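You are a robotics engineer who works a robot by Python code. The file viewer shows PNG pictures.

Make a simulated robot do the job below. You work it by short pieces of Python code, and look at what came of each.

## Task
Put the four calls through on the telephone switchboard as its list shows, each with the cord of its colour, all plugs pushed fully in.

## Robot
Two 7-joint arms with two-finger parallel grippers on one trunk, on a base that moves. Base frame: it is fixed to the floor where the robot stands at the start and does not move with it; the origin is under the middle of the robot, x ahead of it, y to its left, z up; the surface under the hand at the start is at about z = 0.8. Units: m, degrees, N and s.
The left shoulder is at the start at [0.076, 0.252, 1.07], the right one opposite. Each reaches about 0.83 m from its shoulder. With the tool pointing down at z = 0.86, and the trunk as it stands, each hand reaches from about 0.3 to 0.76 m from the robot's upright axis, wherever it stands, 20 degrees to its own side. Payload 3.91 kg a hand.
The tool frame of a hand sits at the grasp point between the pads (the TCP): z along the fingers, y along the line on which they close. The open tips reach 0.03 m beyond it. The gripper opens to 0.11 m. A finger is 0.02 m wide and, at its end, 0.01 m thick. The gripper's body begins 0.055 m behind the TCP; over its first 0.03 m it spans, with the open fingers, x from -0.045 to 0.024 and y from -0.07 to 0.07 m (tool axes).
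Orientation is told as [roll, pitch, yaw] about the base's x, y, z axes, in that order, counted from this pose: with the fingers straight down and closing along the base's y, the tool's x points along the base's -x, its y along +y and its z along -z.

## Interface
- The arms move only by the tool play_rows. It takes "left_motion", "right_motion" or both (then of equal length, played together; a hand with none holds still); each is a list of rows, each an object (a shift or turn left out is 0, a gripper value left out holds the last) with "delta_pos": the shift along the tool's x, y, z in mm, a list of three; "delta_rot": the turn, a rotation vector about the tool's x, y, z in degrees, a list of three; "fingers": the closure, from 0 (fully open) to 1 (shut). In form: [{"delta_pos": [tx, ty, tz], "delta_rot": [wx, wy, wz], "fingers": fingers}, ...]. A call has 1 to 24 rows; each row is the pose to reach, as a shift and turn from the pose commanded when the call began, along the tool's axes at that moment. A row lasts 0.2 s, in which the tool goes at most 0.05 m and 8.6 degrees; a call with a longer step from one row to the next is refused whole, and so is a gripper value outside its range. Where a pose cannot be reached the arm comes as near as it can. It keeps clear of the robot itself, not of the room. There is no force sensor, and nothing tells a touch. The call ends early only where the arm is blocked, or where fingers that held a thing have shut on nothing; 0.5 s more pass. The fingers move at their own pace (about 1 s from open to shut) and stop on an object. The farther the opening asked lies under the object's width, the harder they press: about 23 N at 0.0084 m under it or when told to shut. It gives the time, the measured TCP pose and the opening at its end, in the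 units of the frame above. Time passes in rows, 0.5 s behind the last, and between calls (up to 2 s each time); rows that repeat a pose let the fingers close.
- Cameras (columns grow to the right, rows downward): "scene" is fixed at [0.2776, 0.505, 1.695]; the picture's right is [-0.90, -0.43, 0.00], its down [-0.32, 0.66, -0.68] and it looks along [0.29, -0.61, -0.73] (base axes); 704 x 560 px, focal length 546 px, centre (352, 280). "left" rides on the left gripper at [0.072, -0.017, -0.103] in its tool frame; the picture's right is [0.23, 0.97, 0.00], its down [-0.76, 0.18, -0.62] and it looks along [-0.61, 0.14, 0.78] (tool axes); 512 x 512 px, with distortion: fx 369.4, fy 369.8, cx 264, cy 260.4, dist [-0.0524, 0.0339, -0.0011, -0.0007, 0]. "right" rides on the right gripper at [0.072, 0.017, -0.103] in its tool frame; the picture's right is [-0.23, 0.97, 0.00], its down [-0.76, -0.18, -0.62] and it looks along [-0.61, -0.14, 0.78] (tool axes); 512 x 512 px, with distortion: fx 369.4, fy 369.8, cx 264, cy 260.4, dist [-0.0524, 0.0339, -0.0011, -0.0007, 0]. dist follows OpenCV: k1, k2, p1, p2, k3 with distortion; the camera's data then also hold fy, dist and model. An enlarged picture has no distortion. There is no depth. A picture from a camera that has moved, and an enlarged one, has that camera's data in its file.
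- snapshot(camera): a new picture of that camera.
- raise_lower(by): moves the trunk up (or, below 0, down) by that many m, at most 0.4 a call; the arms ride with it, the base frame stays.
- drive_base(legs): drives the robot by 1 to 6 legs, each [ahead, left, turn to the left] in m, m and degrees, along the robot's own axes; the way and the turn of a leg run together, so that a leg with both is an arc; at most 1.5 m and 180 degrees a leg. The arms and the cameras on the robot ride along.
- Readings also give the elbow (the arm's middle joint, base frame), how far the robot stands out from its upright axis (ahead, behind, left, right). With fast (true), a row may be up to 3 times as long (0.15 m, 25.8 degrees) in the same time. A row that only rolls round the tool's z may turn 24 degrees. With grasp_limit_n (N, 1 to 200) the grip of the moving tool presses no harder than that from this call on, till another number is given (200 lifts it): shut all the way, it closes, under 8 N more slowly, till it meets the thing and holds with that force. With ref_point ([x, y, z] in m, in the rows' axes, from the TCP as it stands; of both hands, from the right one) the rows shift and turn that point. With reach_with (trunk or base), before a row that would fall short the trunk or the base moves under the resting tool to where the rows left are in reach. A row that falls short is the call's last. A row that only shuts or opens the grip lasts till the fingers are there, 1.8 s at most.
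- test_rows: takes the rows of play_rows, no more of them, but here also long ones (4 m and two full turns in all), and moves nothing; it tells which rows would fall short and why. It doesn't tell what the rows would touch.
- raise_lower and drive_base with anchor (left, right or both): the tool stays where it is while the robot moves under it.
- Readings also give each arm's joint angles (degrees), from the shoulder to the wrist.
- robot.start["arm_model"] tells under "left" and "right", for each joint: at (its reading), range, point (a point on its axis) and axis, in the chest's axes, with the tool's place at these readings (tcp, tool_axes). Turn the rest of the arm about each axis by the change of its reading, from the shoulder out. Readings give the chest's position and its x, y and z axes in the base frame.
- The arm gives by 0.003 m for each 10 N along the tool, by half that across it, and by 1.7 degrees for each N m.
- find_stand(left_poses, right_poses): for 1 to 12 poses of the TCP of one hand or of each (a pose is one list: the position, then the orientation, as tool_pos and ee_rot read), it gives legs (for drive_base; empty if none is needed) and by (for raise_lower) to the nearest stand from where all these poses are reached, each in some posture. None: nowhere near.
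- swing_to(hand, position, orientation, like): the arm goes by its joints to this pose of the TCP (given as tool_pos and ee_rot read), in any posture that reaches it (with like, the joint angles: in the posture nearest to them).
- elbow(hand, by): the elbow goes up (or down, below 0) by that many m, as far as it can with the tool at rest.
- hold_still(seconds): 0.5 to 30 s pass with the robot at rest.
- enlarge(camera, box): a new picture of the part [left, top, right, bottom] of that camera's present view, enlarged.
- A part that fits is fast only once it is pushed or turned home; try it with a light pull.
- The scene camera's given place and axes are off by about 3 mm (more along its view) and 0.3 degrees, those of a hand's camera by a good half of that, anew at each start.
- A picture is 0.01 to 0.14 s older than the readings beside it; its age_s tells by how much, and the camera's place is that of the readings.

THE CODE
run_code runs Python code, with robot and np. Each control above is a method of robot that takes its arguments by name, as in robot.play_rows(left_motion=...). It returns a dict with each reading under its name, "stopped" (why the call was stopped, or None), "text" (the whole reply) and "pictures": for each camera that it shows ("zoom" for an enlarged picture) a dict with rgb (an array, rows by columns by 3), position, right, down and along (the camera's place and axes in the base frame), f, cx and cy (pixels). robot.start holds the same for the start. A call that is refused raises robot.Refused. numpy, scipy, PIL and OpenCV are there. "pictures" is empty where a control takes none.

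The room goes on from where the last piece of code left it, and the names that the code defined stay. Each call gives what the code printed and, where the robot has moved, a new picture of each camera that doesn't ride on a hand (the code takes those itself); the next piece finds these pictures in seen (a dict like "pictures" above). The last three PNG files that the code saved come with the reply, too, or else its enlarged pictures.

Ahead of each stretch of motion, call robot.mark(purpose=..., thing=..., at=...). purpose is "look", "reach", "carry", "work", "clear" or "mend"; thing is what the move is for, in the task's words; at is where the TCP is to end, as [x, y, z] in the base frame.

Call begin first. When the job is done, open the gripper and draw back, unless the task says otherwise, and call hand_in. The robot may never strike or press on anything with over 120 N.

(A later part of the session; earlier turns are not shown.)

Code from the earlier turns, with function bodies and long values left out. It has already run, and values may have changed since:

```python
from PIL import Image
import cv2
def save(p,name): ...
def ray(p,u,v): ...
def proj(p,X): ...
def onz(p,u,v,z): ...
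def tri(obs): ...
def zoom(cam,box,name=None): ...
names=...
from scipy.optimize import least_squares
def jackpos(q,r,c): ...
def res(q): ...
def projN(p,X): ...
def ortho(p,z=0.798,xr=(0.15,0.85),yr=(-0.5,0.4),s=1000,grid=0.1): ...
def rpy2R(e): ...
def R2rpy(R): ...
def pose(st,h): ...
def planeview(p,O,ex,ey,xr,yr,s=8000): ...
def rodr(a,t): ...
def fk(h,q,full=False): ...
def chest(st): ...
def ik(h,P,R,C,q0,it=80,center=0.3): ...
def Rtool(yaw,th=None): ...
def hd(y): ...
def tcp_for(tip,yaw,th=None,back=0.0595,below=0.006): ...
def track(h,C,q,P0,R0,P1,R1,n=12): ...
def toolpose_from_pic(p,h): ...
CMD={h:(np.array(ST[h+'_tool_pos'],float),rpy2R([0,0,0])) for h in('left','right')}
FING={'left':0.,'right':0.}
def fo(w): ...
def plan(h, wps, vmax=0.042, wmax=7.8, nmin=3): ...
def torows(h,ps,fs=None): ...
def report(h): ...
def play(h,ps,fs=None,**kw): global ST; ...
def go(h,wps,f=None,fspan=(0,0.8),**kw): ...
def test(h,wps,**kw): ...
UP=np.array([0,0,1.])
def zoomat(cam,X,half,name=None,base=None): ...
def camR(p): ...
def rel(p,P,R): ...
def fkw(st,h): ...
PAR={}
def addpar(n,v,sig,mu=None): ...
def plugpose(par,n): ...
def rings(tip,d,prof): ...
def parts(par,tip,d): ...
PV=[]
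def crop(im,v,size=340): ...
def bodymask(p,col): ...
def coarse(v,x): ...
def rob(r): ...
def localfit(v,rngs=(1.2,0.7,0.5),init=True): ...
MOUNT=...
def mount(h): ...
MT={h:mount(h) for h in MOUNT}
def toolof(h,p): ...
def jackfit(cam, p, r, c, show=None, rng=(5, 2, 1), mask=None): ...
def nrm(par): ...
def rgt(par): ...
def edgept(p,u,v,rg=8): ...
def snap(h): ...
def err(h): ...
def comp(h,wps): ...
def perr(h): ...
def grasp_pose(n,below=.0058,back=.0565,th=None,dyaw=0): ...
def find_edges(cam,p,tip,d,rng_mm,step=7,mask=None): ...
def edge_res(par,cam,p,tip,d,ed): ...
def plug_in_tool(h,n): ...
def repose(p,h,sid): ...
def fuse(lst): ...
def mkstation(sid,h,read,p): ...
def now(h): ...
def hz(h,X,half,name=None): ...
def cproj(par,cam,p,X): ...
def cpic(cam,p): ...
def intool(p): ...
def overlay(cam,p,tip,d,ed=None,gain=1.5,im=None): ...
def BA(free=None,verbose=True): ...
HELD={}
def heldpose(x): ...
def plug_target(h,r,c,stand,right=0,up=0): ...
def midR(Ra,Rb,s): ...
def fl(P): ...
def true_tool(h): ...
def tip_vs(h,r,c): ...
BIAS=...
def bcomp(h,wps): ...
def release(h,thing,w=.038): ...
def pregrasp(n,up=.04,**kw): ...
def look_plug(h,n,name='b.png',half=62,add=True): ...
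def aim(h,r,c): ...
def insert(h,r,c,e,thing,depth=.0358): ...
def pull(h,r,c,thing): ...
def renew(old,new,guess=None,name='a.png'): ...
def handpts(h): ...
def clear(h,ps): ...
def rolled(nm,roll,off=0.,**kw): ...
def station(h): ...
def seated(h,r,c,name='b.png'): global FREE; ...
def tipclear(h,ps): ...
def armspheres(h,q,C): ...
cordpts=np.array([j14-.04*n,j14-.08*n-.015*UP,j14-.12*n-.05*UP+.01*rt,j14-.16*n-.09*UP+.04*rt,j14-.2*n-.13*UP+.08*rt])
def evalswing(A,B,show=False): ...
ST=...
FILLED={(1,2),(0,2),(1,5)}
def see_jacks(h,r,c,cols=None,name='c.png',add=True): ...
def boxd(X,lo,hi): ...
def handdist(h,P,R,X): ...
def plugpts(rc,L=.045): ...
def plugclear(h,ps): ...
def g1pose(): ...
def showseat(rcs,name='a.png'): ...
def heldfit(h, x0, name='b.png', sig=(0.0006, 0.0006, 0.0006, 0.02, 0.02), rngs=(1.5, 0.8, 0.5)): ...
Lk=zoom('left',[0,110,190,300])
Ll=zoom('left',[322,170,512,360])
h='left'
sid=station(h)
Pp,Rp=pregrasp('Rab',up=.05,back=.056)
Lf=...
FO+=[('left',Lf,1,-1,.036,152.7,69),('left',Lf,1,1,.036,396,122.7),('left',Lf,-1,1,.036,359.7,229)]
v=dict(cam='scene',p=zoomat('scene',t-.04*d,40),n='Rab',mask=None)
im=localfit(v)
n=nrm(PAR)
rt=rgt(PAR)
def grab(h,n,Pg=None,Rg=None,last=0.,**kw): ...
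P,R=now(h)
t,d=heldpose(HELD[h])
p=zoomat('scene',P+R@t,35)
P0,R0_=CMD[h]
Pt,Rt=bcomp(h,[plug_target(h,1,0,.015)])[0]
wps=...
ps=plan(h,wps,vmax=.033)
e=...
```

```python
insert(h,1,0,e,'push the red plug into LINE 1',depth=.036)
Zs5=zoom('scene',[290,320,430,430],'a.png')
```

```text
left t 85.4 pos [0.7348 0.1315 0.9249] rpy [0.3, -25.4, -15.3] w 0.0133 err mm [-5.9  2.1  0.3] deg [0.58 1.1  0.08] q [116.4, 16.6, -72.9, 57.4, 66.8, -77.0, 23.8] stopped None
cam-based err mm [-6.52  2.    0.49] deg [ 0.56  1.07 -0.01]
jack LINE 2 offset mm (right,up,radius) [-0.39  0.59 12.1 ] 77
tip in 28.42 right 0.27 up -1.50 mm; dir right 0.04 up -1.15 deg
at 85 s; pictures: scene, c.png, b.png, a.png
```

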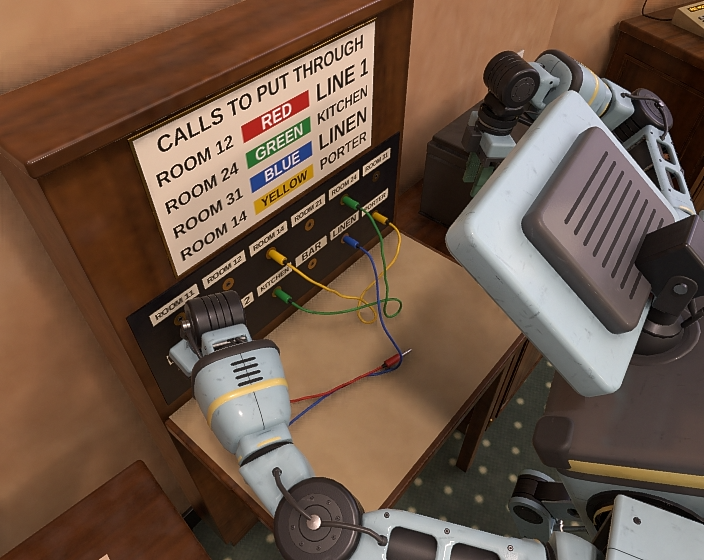

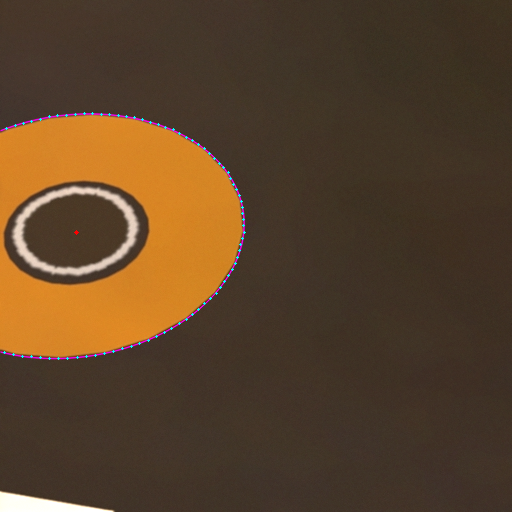

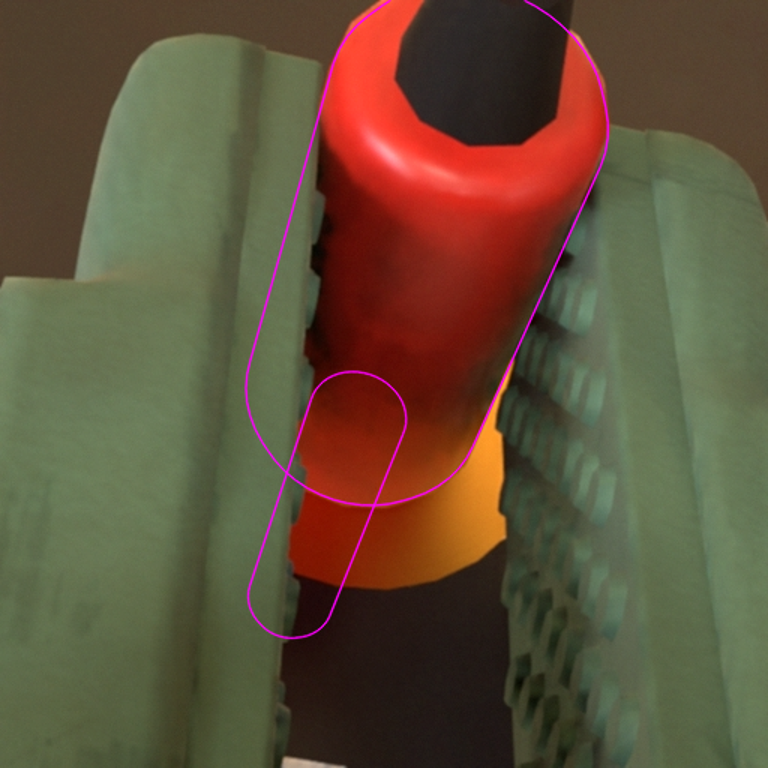

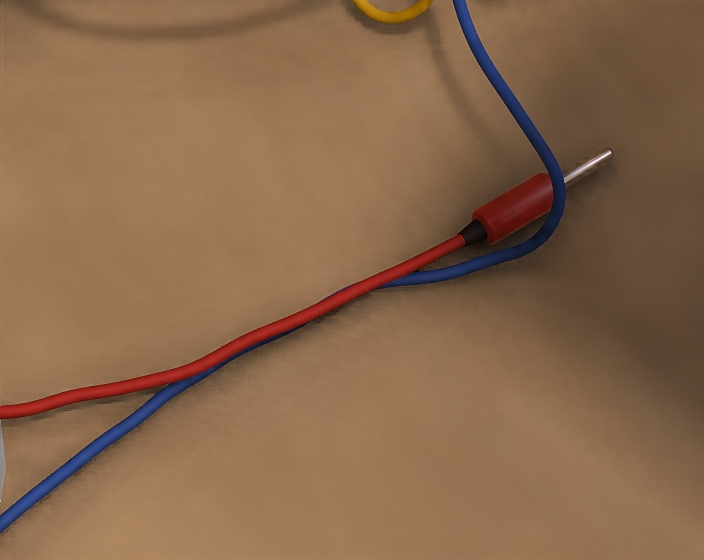

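```python
Pa=zoom('left',[220,160,310,250])
P,R=CMD[h];play(h,[(P+.002*n+.0005*UP,R)]);seated(h,1,0)
Pb=zoom('left',[220,160,310,250]);Image.fromarray(np.clip(np.hstack([Pa['rgb'],Pb['rgb']])*1.7,0,255).astype(np.uint8)).save('a.png')
```

```text
left t 86.0 pos [0.7353 0.1308 0.9254] rpy [0.3, -25.3, -15.4] w 0.0134 err mm [-7.4  1.9  0.3] deg [ 0.61  1.2  -0.02] q [116.6, 16.0, -72.9, 56.3, 66.9, -77.0, 23.3] stopped None
cam-based err mm [-7.33  1.87  0.67] deg [ 0.63  1.11 -0.09]
jack LINE 2 offset mm (right,up,radius) [ 0.45  0.1  12.17] 75
tip in 30.09 right 0.11 up -0.68 mm; dir right 0.11 up -1.21 deg
at 86 s; pictures: scene, c.png, b.png, a.png
```

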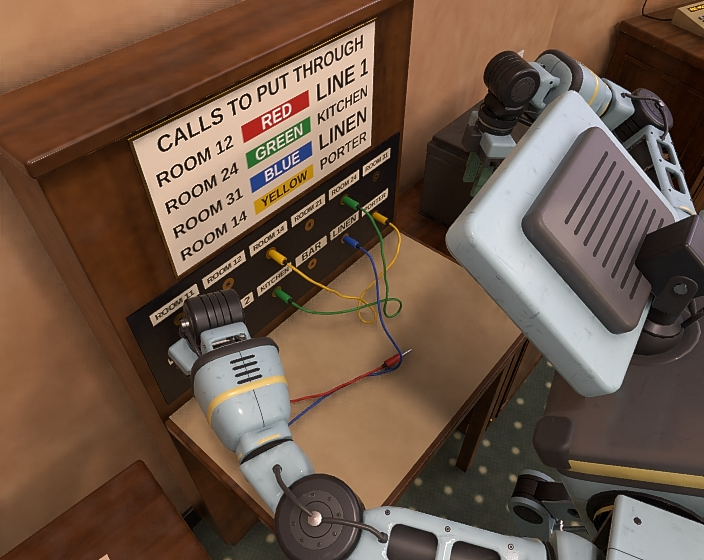

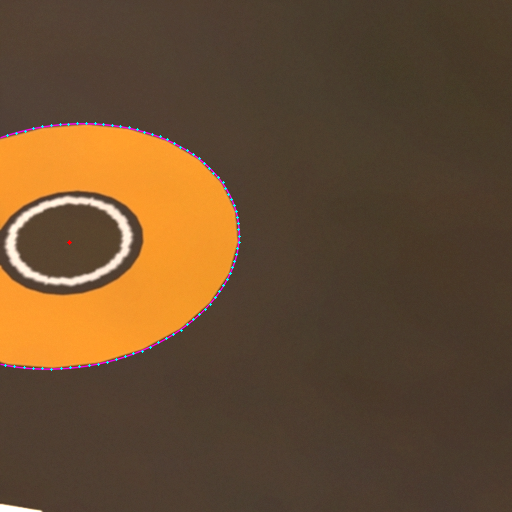

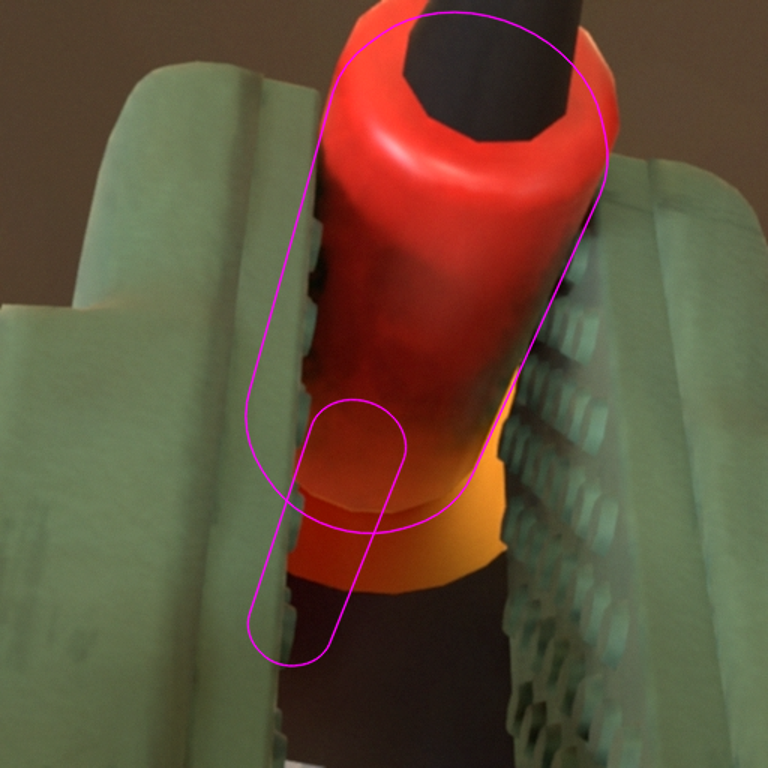

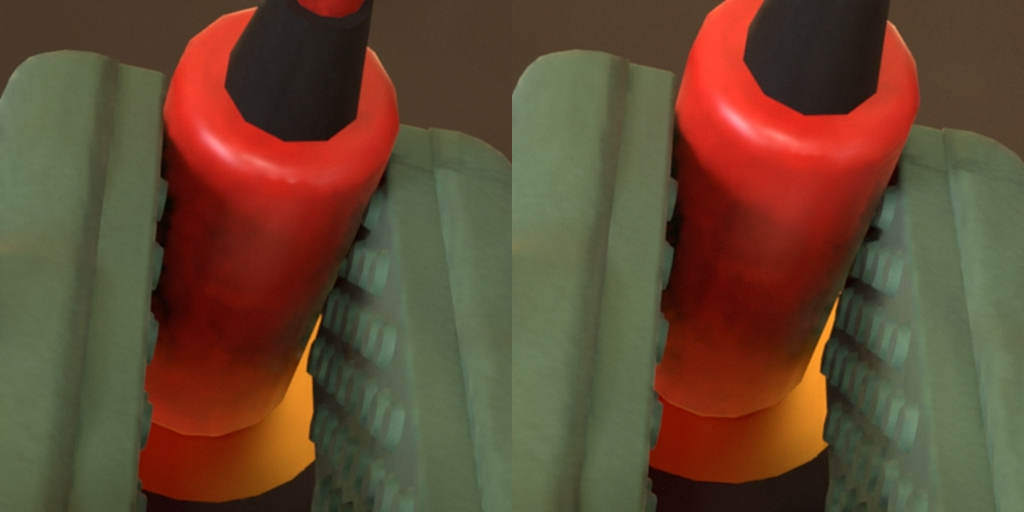

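```python
pull(h,1,0,'light pull on the red plug in LINE 1')
Pc=zoom('left',[220,160,310,250]);Image.fromarray(np.clip(np.hstack([Pb['rgb'],Pc['rgb']])*1.7,0,255).astype(np.uint8)).save('a.png')
```

```text
left t 86.7 pos [0.7349 0.1315 0.9262] rpy [0.3, -26.8, -15.3] w 0.0133 err mm [1.  0.3 1.1] deg [ 0.21 -0.25  0.08] q [116.0, 17.8, -72.8, 59.9, 65.7, -76.2, 25.3] stopped None
cam-based err mm [1.09 0.07 1.1 ] deg [ 0.27 -0.33  0.07]
jack LINE 2 offset mm (right,up,radius) [-0.26  1.03 12.14] 75
tip in 29.69 right -0.18 up 0.70 mm; dir right -0.05 up 0.27 deg
at 87 s; pictures: scene, c.png, b.png, a.png
```

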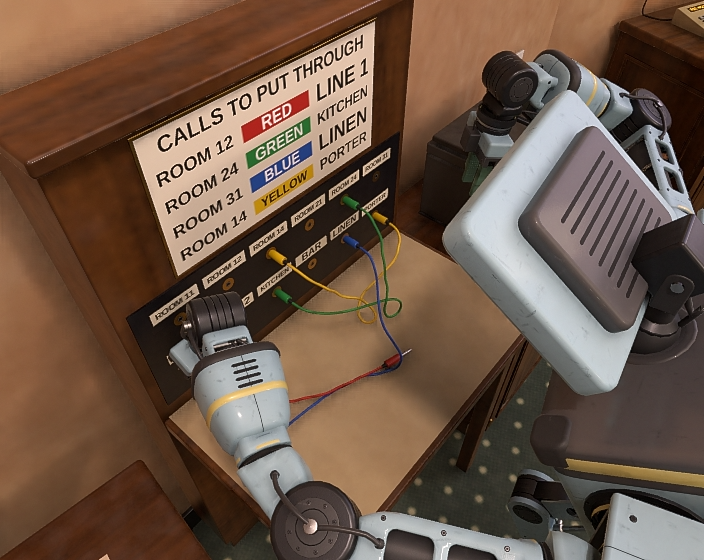

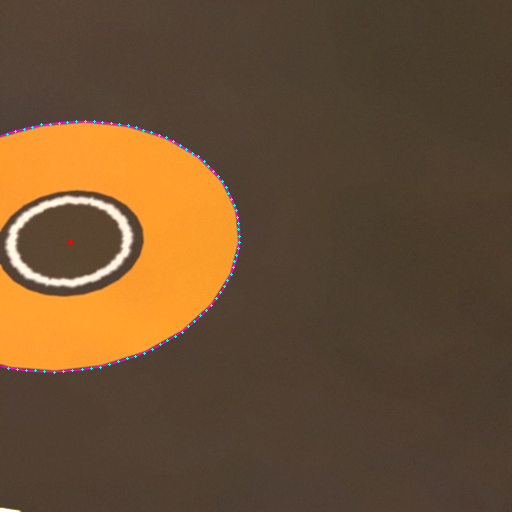

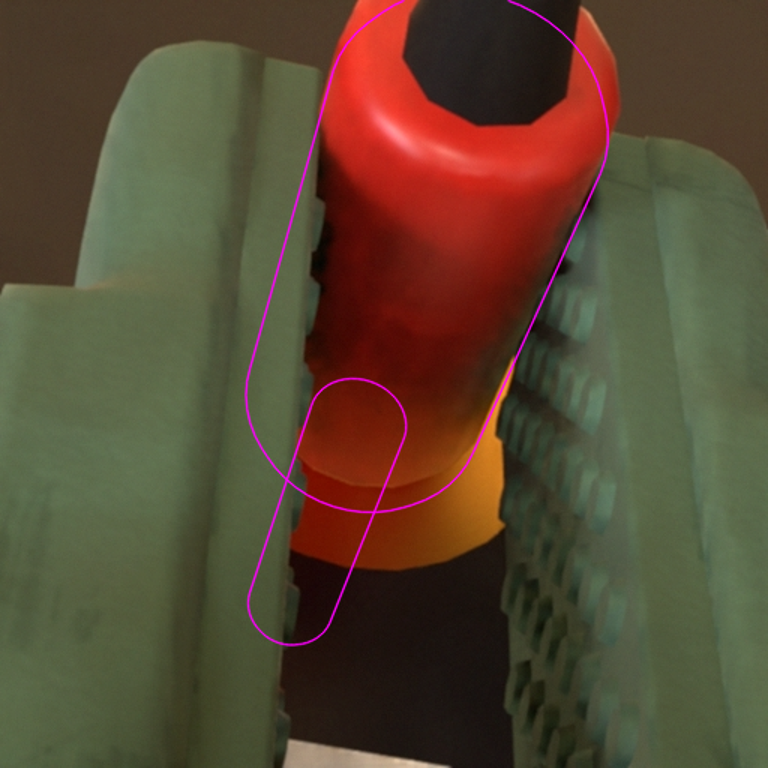

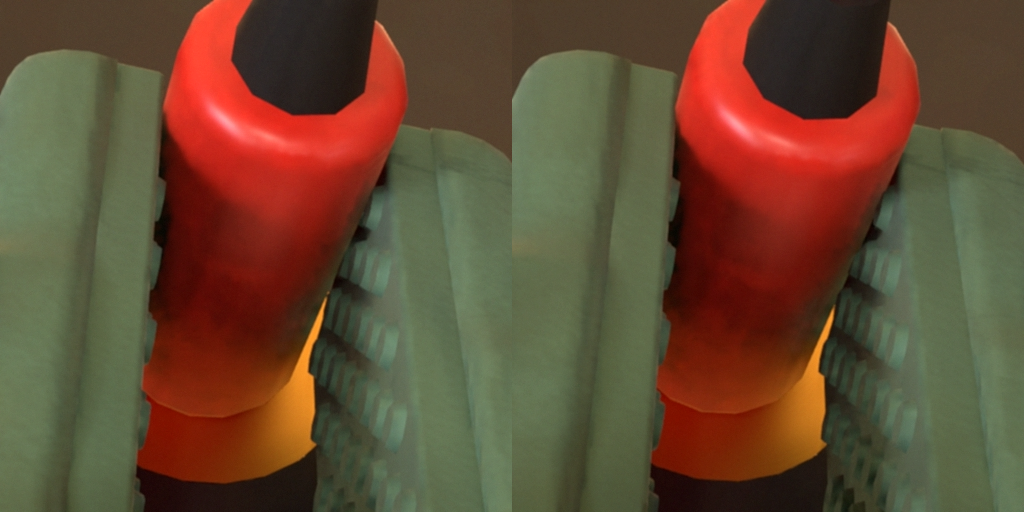

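```python
FILLED.add((1,0));P,R=CMD[h];parkL=(np.array([.37,.21,1.05]),Rtool(-40,14))
wps=[(P+.035*UP-.025*n,R),parkL];test(h,wps)
release(h,'red plug in LINE 1',w=.036)
go(h,wps,vmax=.036)
Ln=snap(h);save(Ln,'b.png');save(snap('right'),'c.png')
def showseat(rcs,name='a.png'):
    ims=[]
    for rc in rcs:
        X=jackpos(PAR['Q'],*rc);p=zoomat('scene',X-.02*nrm(PAR),35);tip=X+PAR['shape'][1]*nrm(PAR);im=overlay('scene',p,tip,nrm(PAR));u,v=cproj(PAR,'scene',p,X-.015*nrm(PAR))[0].astype(int)
        try:
            ed,sc=find_edges('scene',p,tip,nrm(PAR),1.5);ed.pop('pin',None)
            s=least_squares(lambda x:rob(edge_res(PAR,'scene',p,tip-x[0]*nrm(PAR)/1000,nrm(PAR),ed)/.7),[0.]);print(names[rc[0]][rc[1]],'stands out by %.2f mm'%s.x[0])
        except Exception as ex: print(rc,ex)
        ims.append(cv2.resize(im[v-110:v+110,u-110:u+110],(400,400),interpolation=cv2.INTER_CUBIC))
    ims+=[ims[0]*0]*(-len(ims)%4);Image.fromarray(np.vstack([np.hstack(ims[i:i+4]) for i in range(0,len(ims),4)])).save(name)
showseat(sorted(FILLED))
```

```text
12 rows
every row is in reach
left t 87.2 pos [0.7331 0.1304 0.9242] rpy [0.0, -26.4, -15.1] w 0.0362 err mm [-0.8 -0.8 -0.9] deg [0.06 0.21 0.14] q [115.9, 17.7, -72.7, 59.9, 66.0, -76.4, 25.4] stopped None
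left t 90.3 pos [0.3697 0.2103 1.0497] rpy [-0.1, -13.9, -40.0] w 0.0362 err mm [-0.3  0.3 -0.3] deg [-0.01  0.14 -0.02] q [124.1, 55.4, -56.1, 133.8, 107.6, -103.7, 41.6] stopped None
ROOM 14 stands out by 0.04 mm
ROOM 24 stands out by -0.13 mm
LINE 1 stands out by 0.24 mm
KITCHEN stands out by -0.03 mm
LINEN stands out by -0.27 mm
PORTER stands out by -0.46 mm
at 90 s; pictures: scene, b.png, c.png, a.png
```

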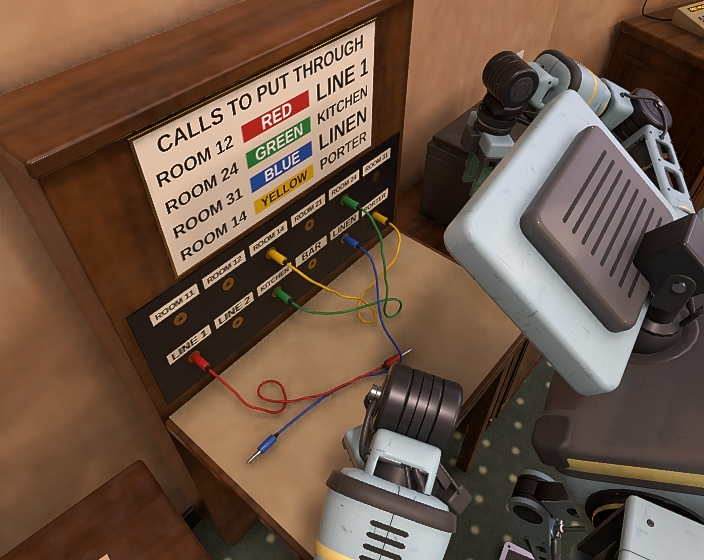

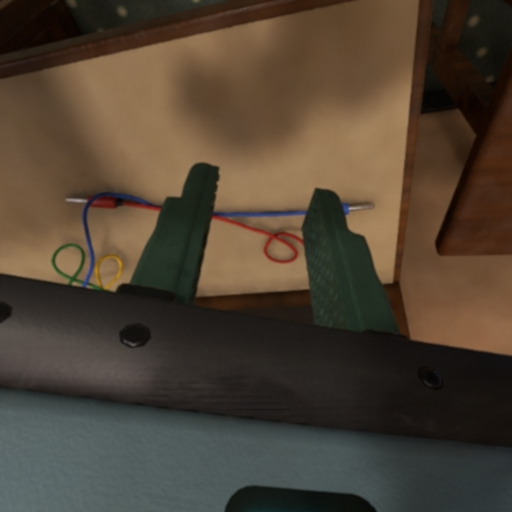

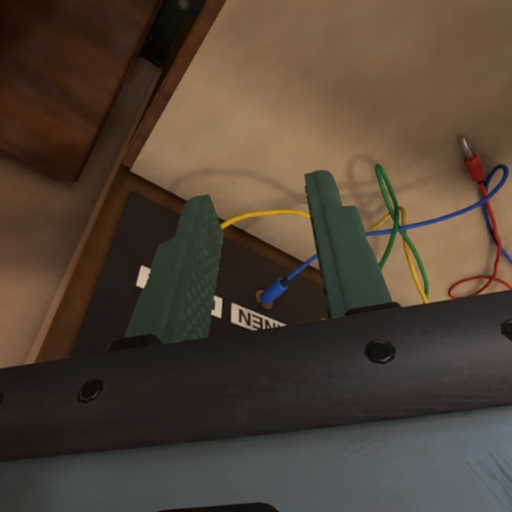

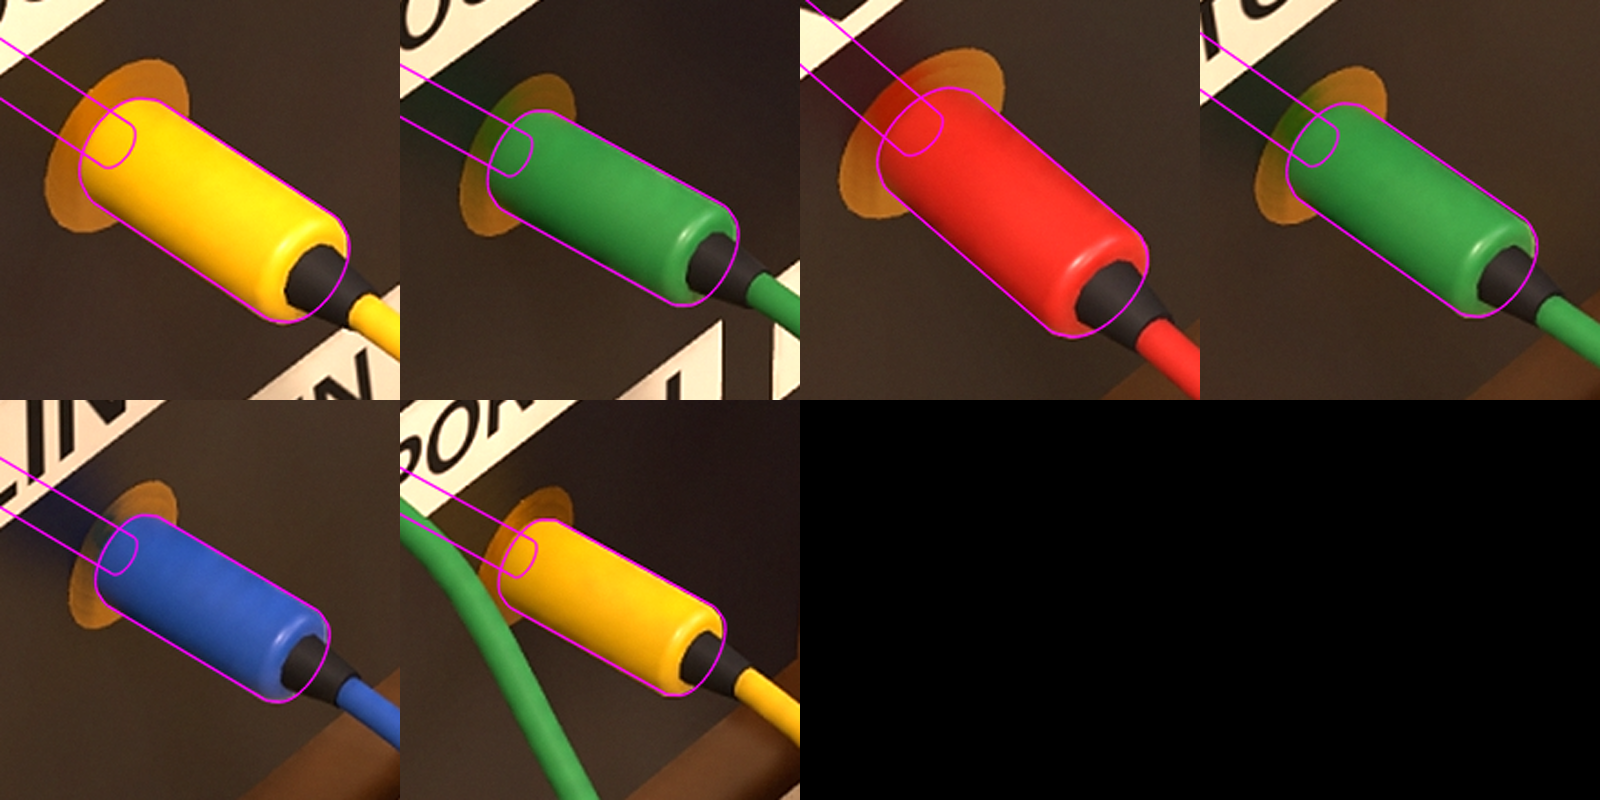

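```python
h='right'
Sx=cpic('scene',snap('scene'));a=onz(Sx,248,463,.809);b=onz(Sx,277,434,.809)
renew('B1','B1c',[a[0],a[1],0,np.arctan2(*(a-b)[1::-1]),0],name='c.png');print(np.degrees(PAR['B1c'][3]))
Pp,Rp=pregrasp('B1c',back=.056);P,R=CMD[h]
wps=[(np.array([.48,-.10,1.05]),midR(R,Rp,.55))]+bcomp(h,[(Pp+.055*UP-.035*hd(75),midR(R,Rp,.97)),(Pp,Rp)])
ps=plan(h,wps,vmax=.038);plugclear(h,ps+[grasp_pose('B1c')]);test(h,wps,vmax=.038)
C=chest(ST);LS=armspheres('left',ST['left_joint angles'],C);q=ST['right_joint angles'];o=[]
for P_,R_ in ps+[grasp_pose('B1c')]:
    q,e_=ik(h,P_,R_,C,q);X,r,_,_=armspheres(h,q,C);o.append(((np.linalg.norm(X[:,None]-LS[0][None],axis=2)-r[:,None]-LS[1][None]).min(),(np.linalg.norm(X[:,None]-cordpts[None],axis=2)-r[:,None]).min()))
print(np.round(np.array(o).T,3),q,e_)
```

```text
cost 0.8473144460831613 62
B1c [ 606.65  218.21    0.   1310.51   -0.14] +- [0.32 0.31 0.3  6.85 5.99]
was [ 0.5727  0.2322 -0.      1.6497 -0.0004]
75.08691074739792
plug clearance [191, 177, 164, 147, 137, 135, 134, 138, 135, 112, 93, 75, 66, 72, 81, 88, 64, 55, 44]
18 rows
every row is in reach
[[0.458 0.431 0.398 0.365 0.333 0.303 0.274 0.246 0.22  0.197 0.181 0.172
  0.162 0.154 0.153 0.151 0.153 0.156 0.157]
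 [0.29  0.266 0.236 0.208 0.183 0.158 0.133 0.113 0.099 0.083 0.076 0.081
  0.07  0.078 0.068 0.063 0.068 0.064 0.043]] [114.6505  -7.2105 -92.0511  54.5417  91.8316 -58.7983 -15.1708] 2.4856176419957294e-05
at 90 s; pictures: scene, c.png
```

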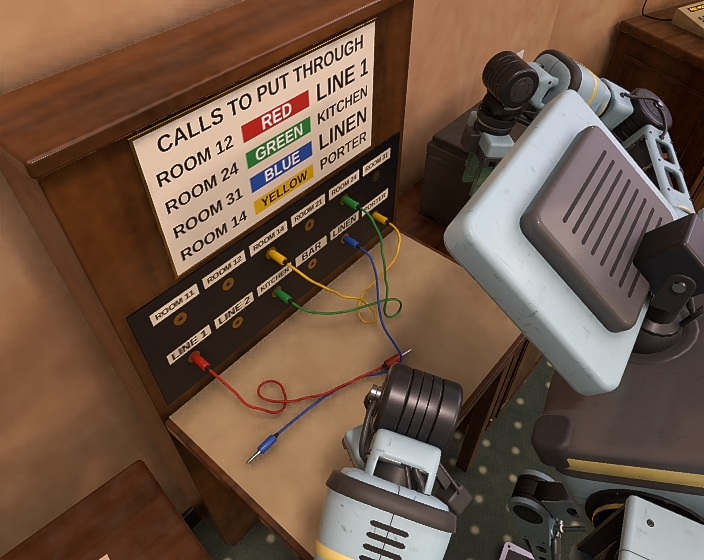

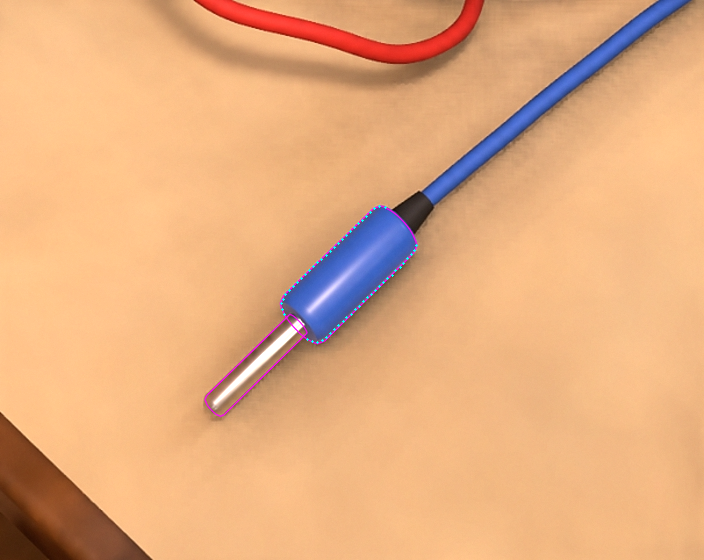

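```python
robot.mark(purpose='reach',thing='second plug of the blue cord',at=fl(grasp_pose('B1c')[0]))
go(h,wps,vmax=.038)
print('fk err',(fkw(ST,h)[0]-CMD[h][0])*1000)
if not ST['stopped']: look_plug(h,'B1c')
```

```text
right t 94.2 pos [0.5904 0.1543 0.873 ] rpy [0.3, -27.1, 75.0] w 0.0362 err mm [ 1.8 -1.2  0.5] deg [0.17 0.23 0.05] q [120.3, -5.5, -93.7, 57.8, 97.3, -59.9, -13.8] stopped None
fk err [ 1.2514 -1.0595 -0.3023]
cam-based err mm [ 1.2  -1.36 -0.2 ] deg [0.17 0.22 0.07]
local [0.6074 0.2171 0.0005 1.3037 0.0046] before [ 0.6067  0.2182  0.      1.3105 -0.0001]
cost 5.64448621350905 165
B1c [ 607.08  217.89   -0.08 1303.69    5.52] +- [0.19 0.27 0.25 2.25 4.59]
sr94.2 [ 0.5  -0.14  0.06  0.15  0.34  0.1 ] +- [0.21 0.27 0.37 0.76 0.76 0.8 ]
at 94 s; pictures: scene, a.png, b.png
```

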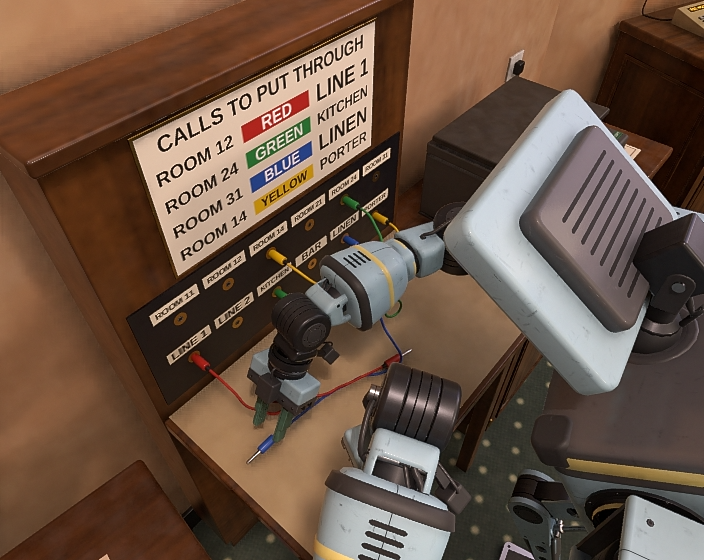

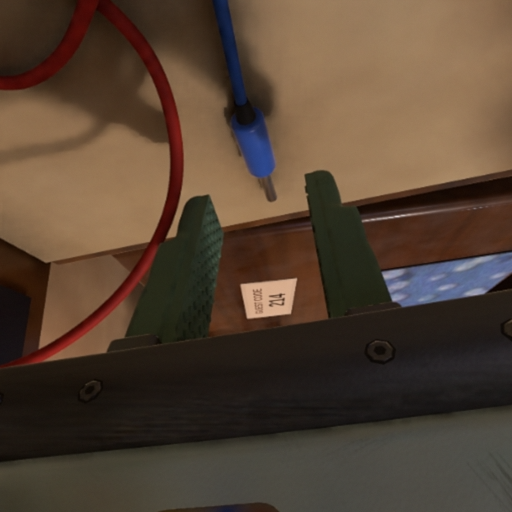

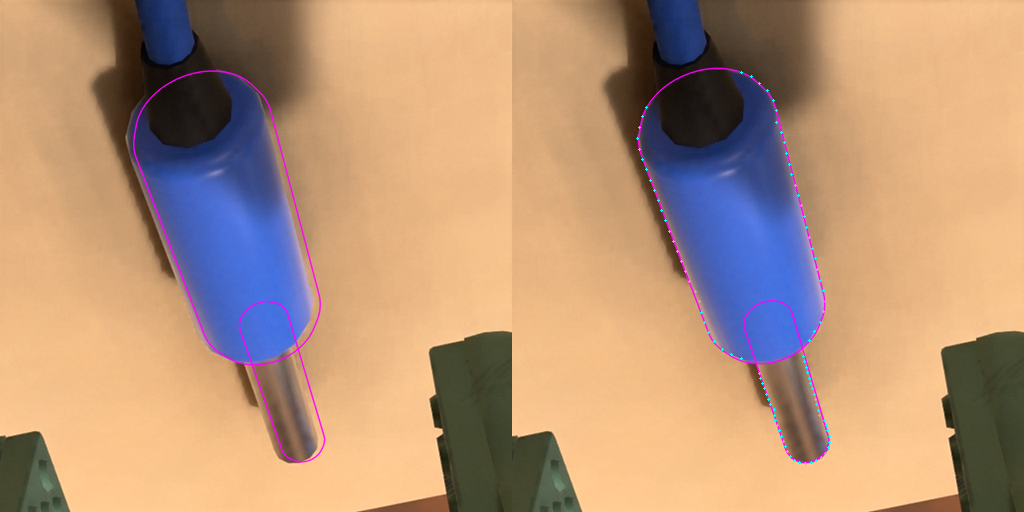

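```python
grab(h,'B1c',back=.056,below=.0066)
P0,R0_=CMD[h];Pt,Rt=bcomp(h,[plug_target(h,0,5,.015)])[0]
wps=[(P0+.025*UP-.012*n,midR(R0_,Rt,.01)),(np.array([.49,.11,.895]),midR(R0_,Rt,.15)),(np.array([.445,-.06,.99]),midR(R0_,Rt,.5)),(np.array([.455,-.25,1.04]),midR(R0_,Rt,.88)),(Pt-.035*n-.003*rt+.003*UP,Rt),(Pt,Rt)]
ps=plan(h,wps,vmax=.035);tipclear(h,ps);plugclear(h,ps);test(h,wps,vmax=.035)
q=ST['right_joint angles'];o=[]
for P_,R_ in ps:
    q,e_=ik(h,P_,R_,C,q);X,r,_,_=armspheres(h,q,C);o.append((np.linalg.norm(X[:,None]-LS[0][None],axis=2)-r[:,None]-LS[1][None]).min())
print(np.round(o,3))
```

```text
right t 96.0 pos [0.5897 0.161  0.8334] rpy [0.0, -26.8, 74.6] w 0.0138 err mm [-0.3 -0.1  1.9] deg [-0.02  0.27 -0.03] q [116.3, -7.6, -94.9, 54.5, 94.6, -57.4, -14.4] stopped None
cam-based err mm [ 0.66 -1.03  0.18] deg [0.   0.26 0.01]
corner back 55.9 below 6.2 tip [-43.022   -0.549   48.0892] dir [-0.8949  0.0009  0.4463]
held tip mm [-41.73   0.21  47.93] pitch,yaw [26.49  0.3 ] | prior [-43.02   0.    48.09] [26.51  0.  ]
tip clearance [181. 195. 215. 234. 246. 246. 244. 241. 235. 228. 217. 205. 193. 180.
 167. 154. 141. 117.  88.  56.  30.  16.]
plug clearance [50, 70, 104, 137, 150, 151, 147, 146, 152, 164, 177, 163, 153, 150, 154, 154, 152, 140, 118, 100, 89, 83]
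22 rows
every row is in reach
[0.147 0.13  0.112 0.097 0.093 0.1   0.112 0.128 0.15  0.169 0.192 0.219
 0.246 0.276 0.303 0.329 0.353 0.375 0.393 0.408 0.422 0.428]
at 96 s; pictures: scene, b.png, a.png
```

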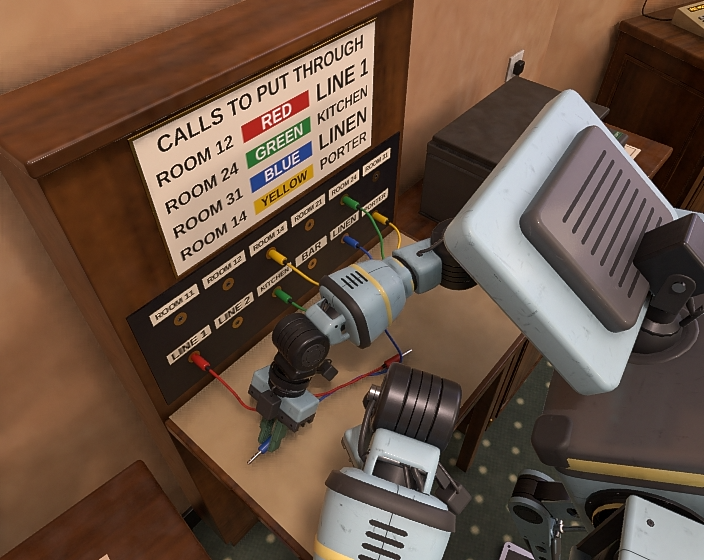

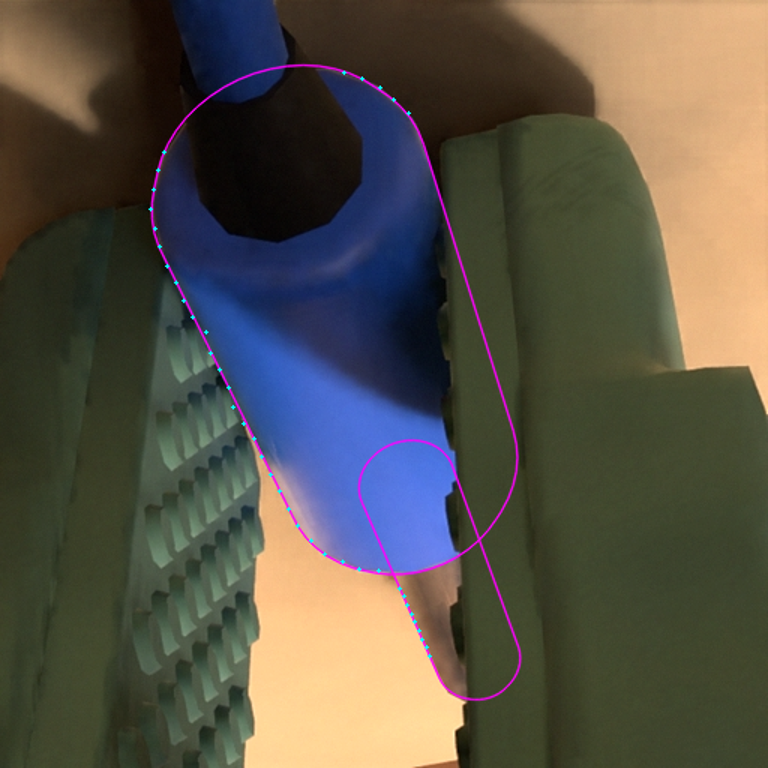

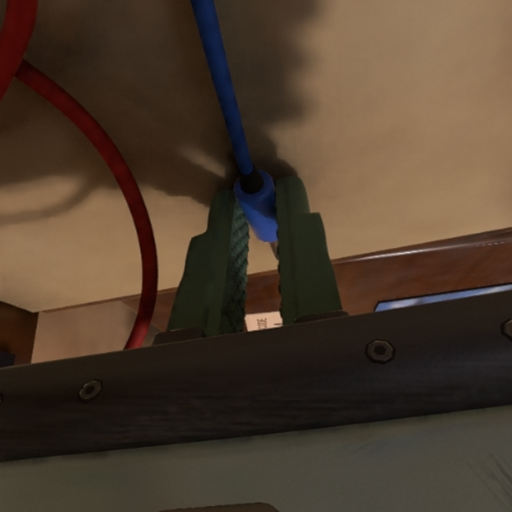

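```python
robot.mark(purpose='carry',thing='blue plug to the ROOM 31 jack',at=fl(plug_target(h,0,5,.015)[0]))
go(h,wps,vmax=.035)
if not ST['stopped']:
    e=aim(h,0,5)
    P,R=true_tool(h);t,d=heldpose(HELD[h]);p=zoomat('scene',P+R@t,35);Image.fromarray(overlay('scene',p,P+R@t,R@d,gain=2.2)).save('d.png')
```

```text
right t 100.9 pos [ 0.5618 -0.337   1.0297] rpy [-0.2, -26.4, -15.3] w 0.0138 err mm [ 2.   1.2 -0.7] deg [-0.15  0.14  0.07] q [144.8, 59.1, -96.5, 107.0, 81.6, -87.2, 62.4] stopped None
cam-based err mm [ 1.16 -0.61 -0.58] deg [-0.15  0.1   0.11]
held tip mm [-41.74   0.41  47.99] pitch,yaw [26.59  0.55] | prior [-41.73   0.21  47.93] [26.49  0.3 ]
jack ROOM 31 offset mm (right,up,radius) [ 0.54  0.44 12.11] 39
cost 0.5747131127820041 8
sr100.9 [ 0.42 -0.44 -0.01  0.16  0.15 -0.01] +- [0.21 0.21 0.6  0.77 0.77 0.8 ]
tip in -15.16 right -1.26 up -0.60 mm; dir right -0.11 up -0.06 deg
tip in -15.13 right -1.46 up -0.65 mm; dir right -0.36 up -0.16 deg
at 101 s; pictures: scene, b.png, c.png, d.png
```

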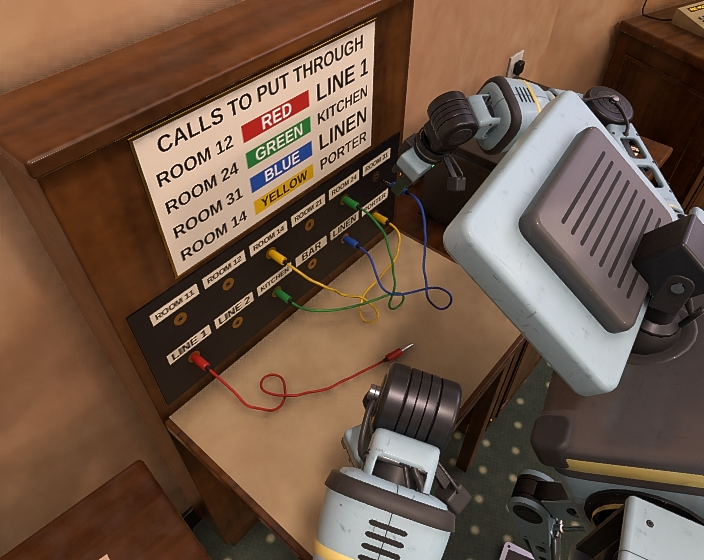

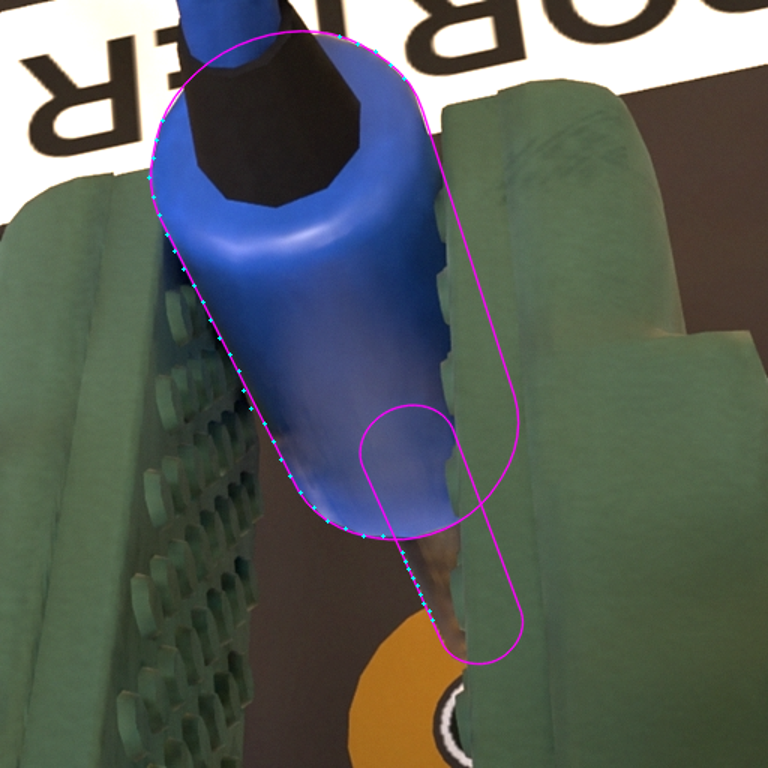

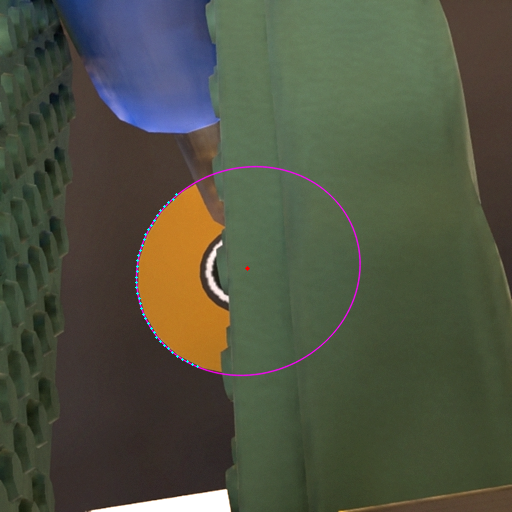

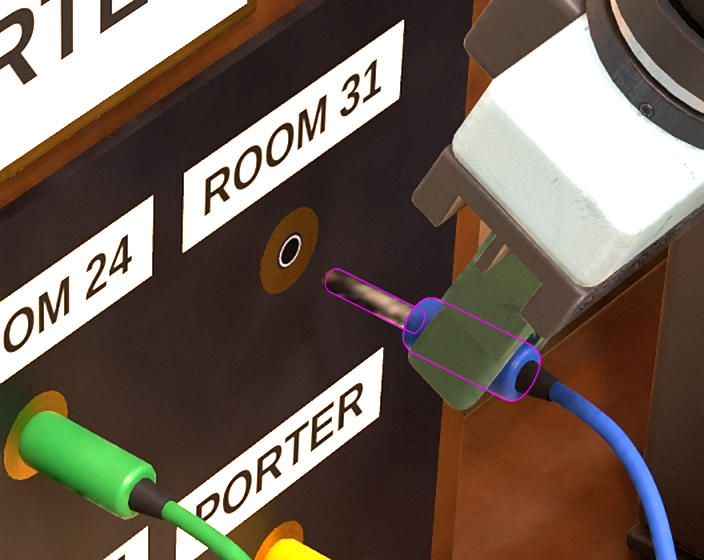

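```python
insert(h,0,5,e,'push the blue plug into ROOM 31',depth=.0364)
showseat([(0,5),(0,4)])
```

```text
right t 103.0 pos [ 0.6034 -0.3509  1.0309] rpy [-0.3, -25.3, -15.0] w 0.0138 err mm [-5.8  2.2 -0.1] deg [0.05 1.22 0.33] q [142.2, 54.5, -95.7, 95.0, 81.9, -85.6, 55.0] stopped None
cam-based err mm [-5.91  2.06  0.05] deg [0.02 1.2  0.31]
tip in 28.50 right -0.37 up -0.13 mm; dir right -0.55 up -1.26 deg
ROOM 31 stands out by -0.85 mm
ROOM 24 stands out by -0.10 mm
at 103 s; pictures: scene, b.png, a.png
```

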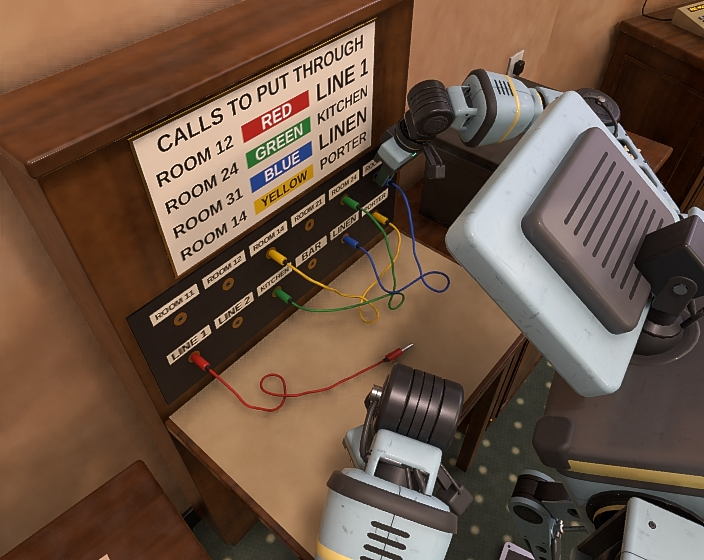

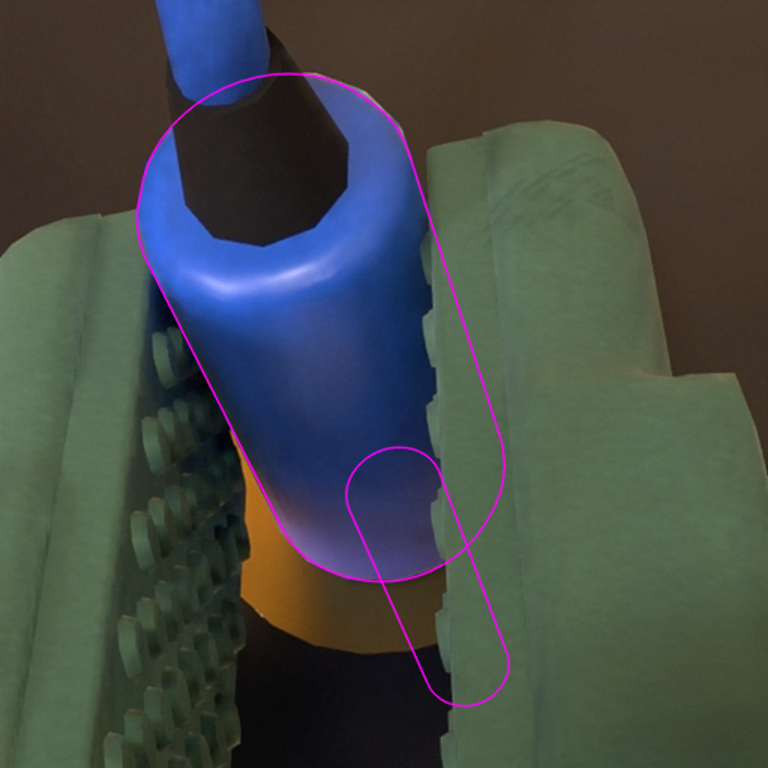

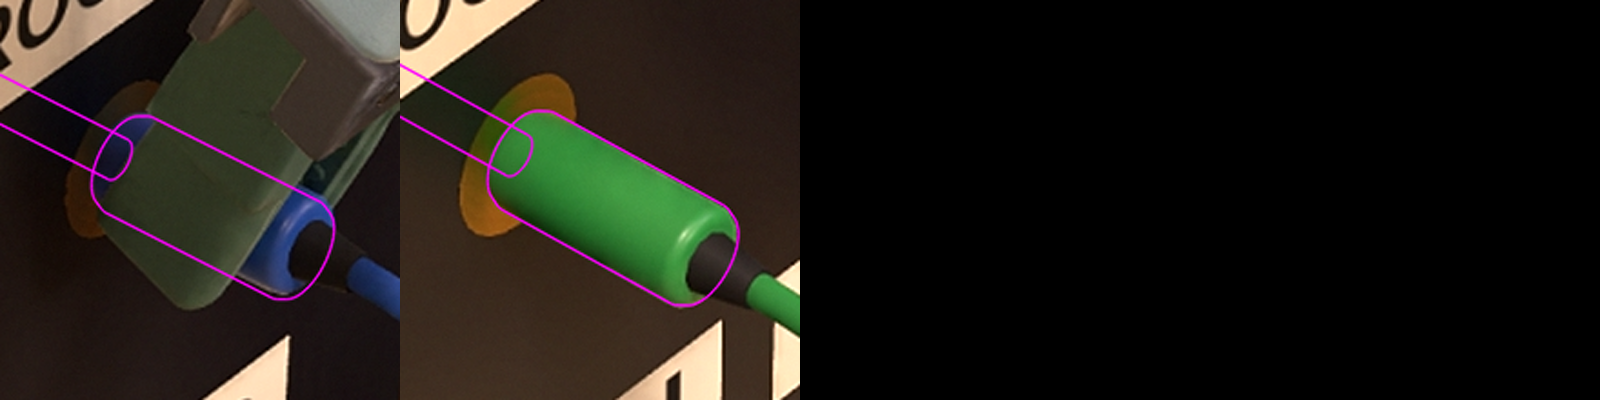

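```python
pull(h,0,5,'light pull on the blue plug in ROOM 31');FILLED.add((0,5))
showseat([(0,5),(0,4)])
Sx=cpic('scene',snap('scene'));a=onz(Sx,413,344,.809);b=onz(Sx,383,361,.809)
renew('Rb','Rbc',[a[0],a[1],0,np.arctan2(*(a-b)[1::-1]),0],name='c.png');print(np.degrees(PAR['Rbc'][3]))
```

```text
right t 103.7 pos [ 0.6037 -0.3513  1.0305] rpy [0.0, -26.5, -15.1] w 0.0138 err mm [ 3.6 -0.7 -0.5] deg [-0.   -0.01  0.36] q [143.3, 55.4, -97.3, 97.1, 81.3, -84.3, 56.4] stopped None
cam-based err mm [ 3.52 -0.85 -0.71] deg [-0.05 -0.03  0.36]
tip in 29.54 right -0.19 up 0.34 mm; dir right -0.60 up -0.05 deg
ROOM 31 stands out by -0.32 mm
ROOM 24 stands out by -0.06 mm
cost 0.9814629741529174 60
Rbc [  445.58  -131.24     0.   -2103.8      0.09] +- [0.36 0.43 0.3  7.93 5.99]
was [ 0.3866 -0.2116 -0.     -2.6346  0.0001]
-120.53873540343425
at 104 s; pictures: scene, b.png, a.png, c.png
```

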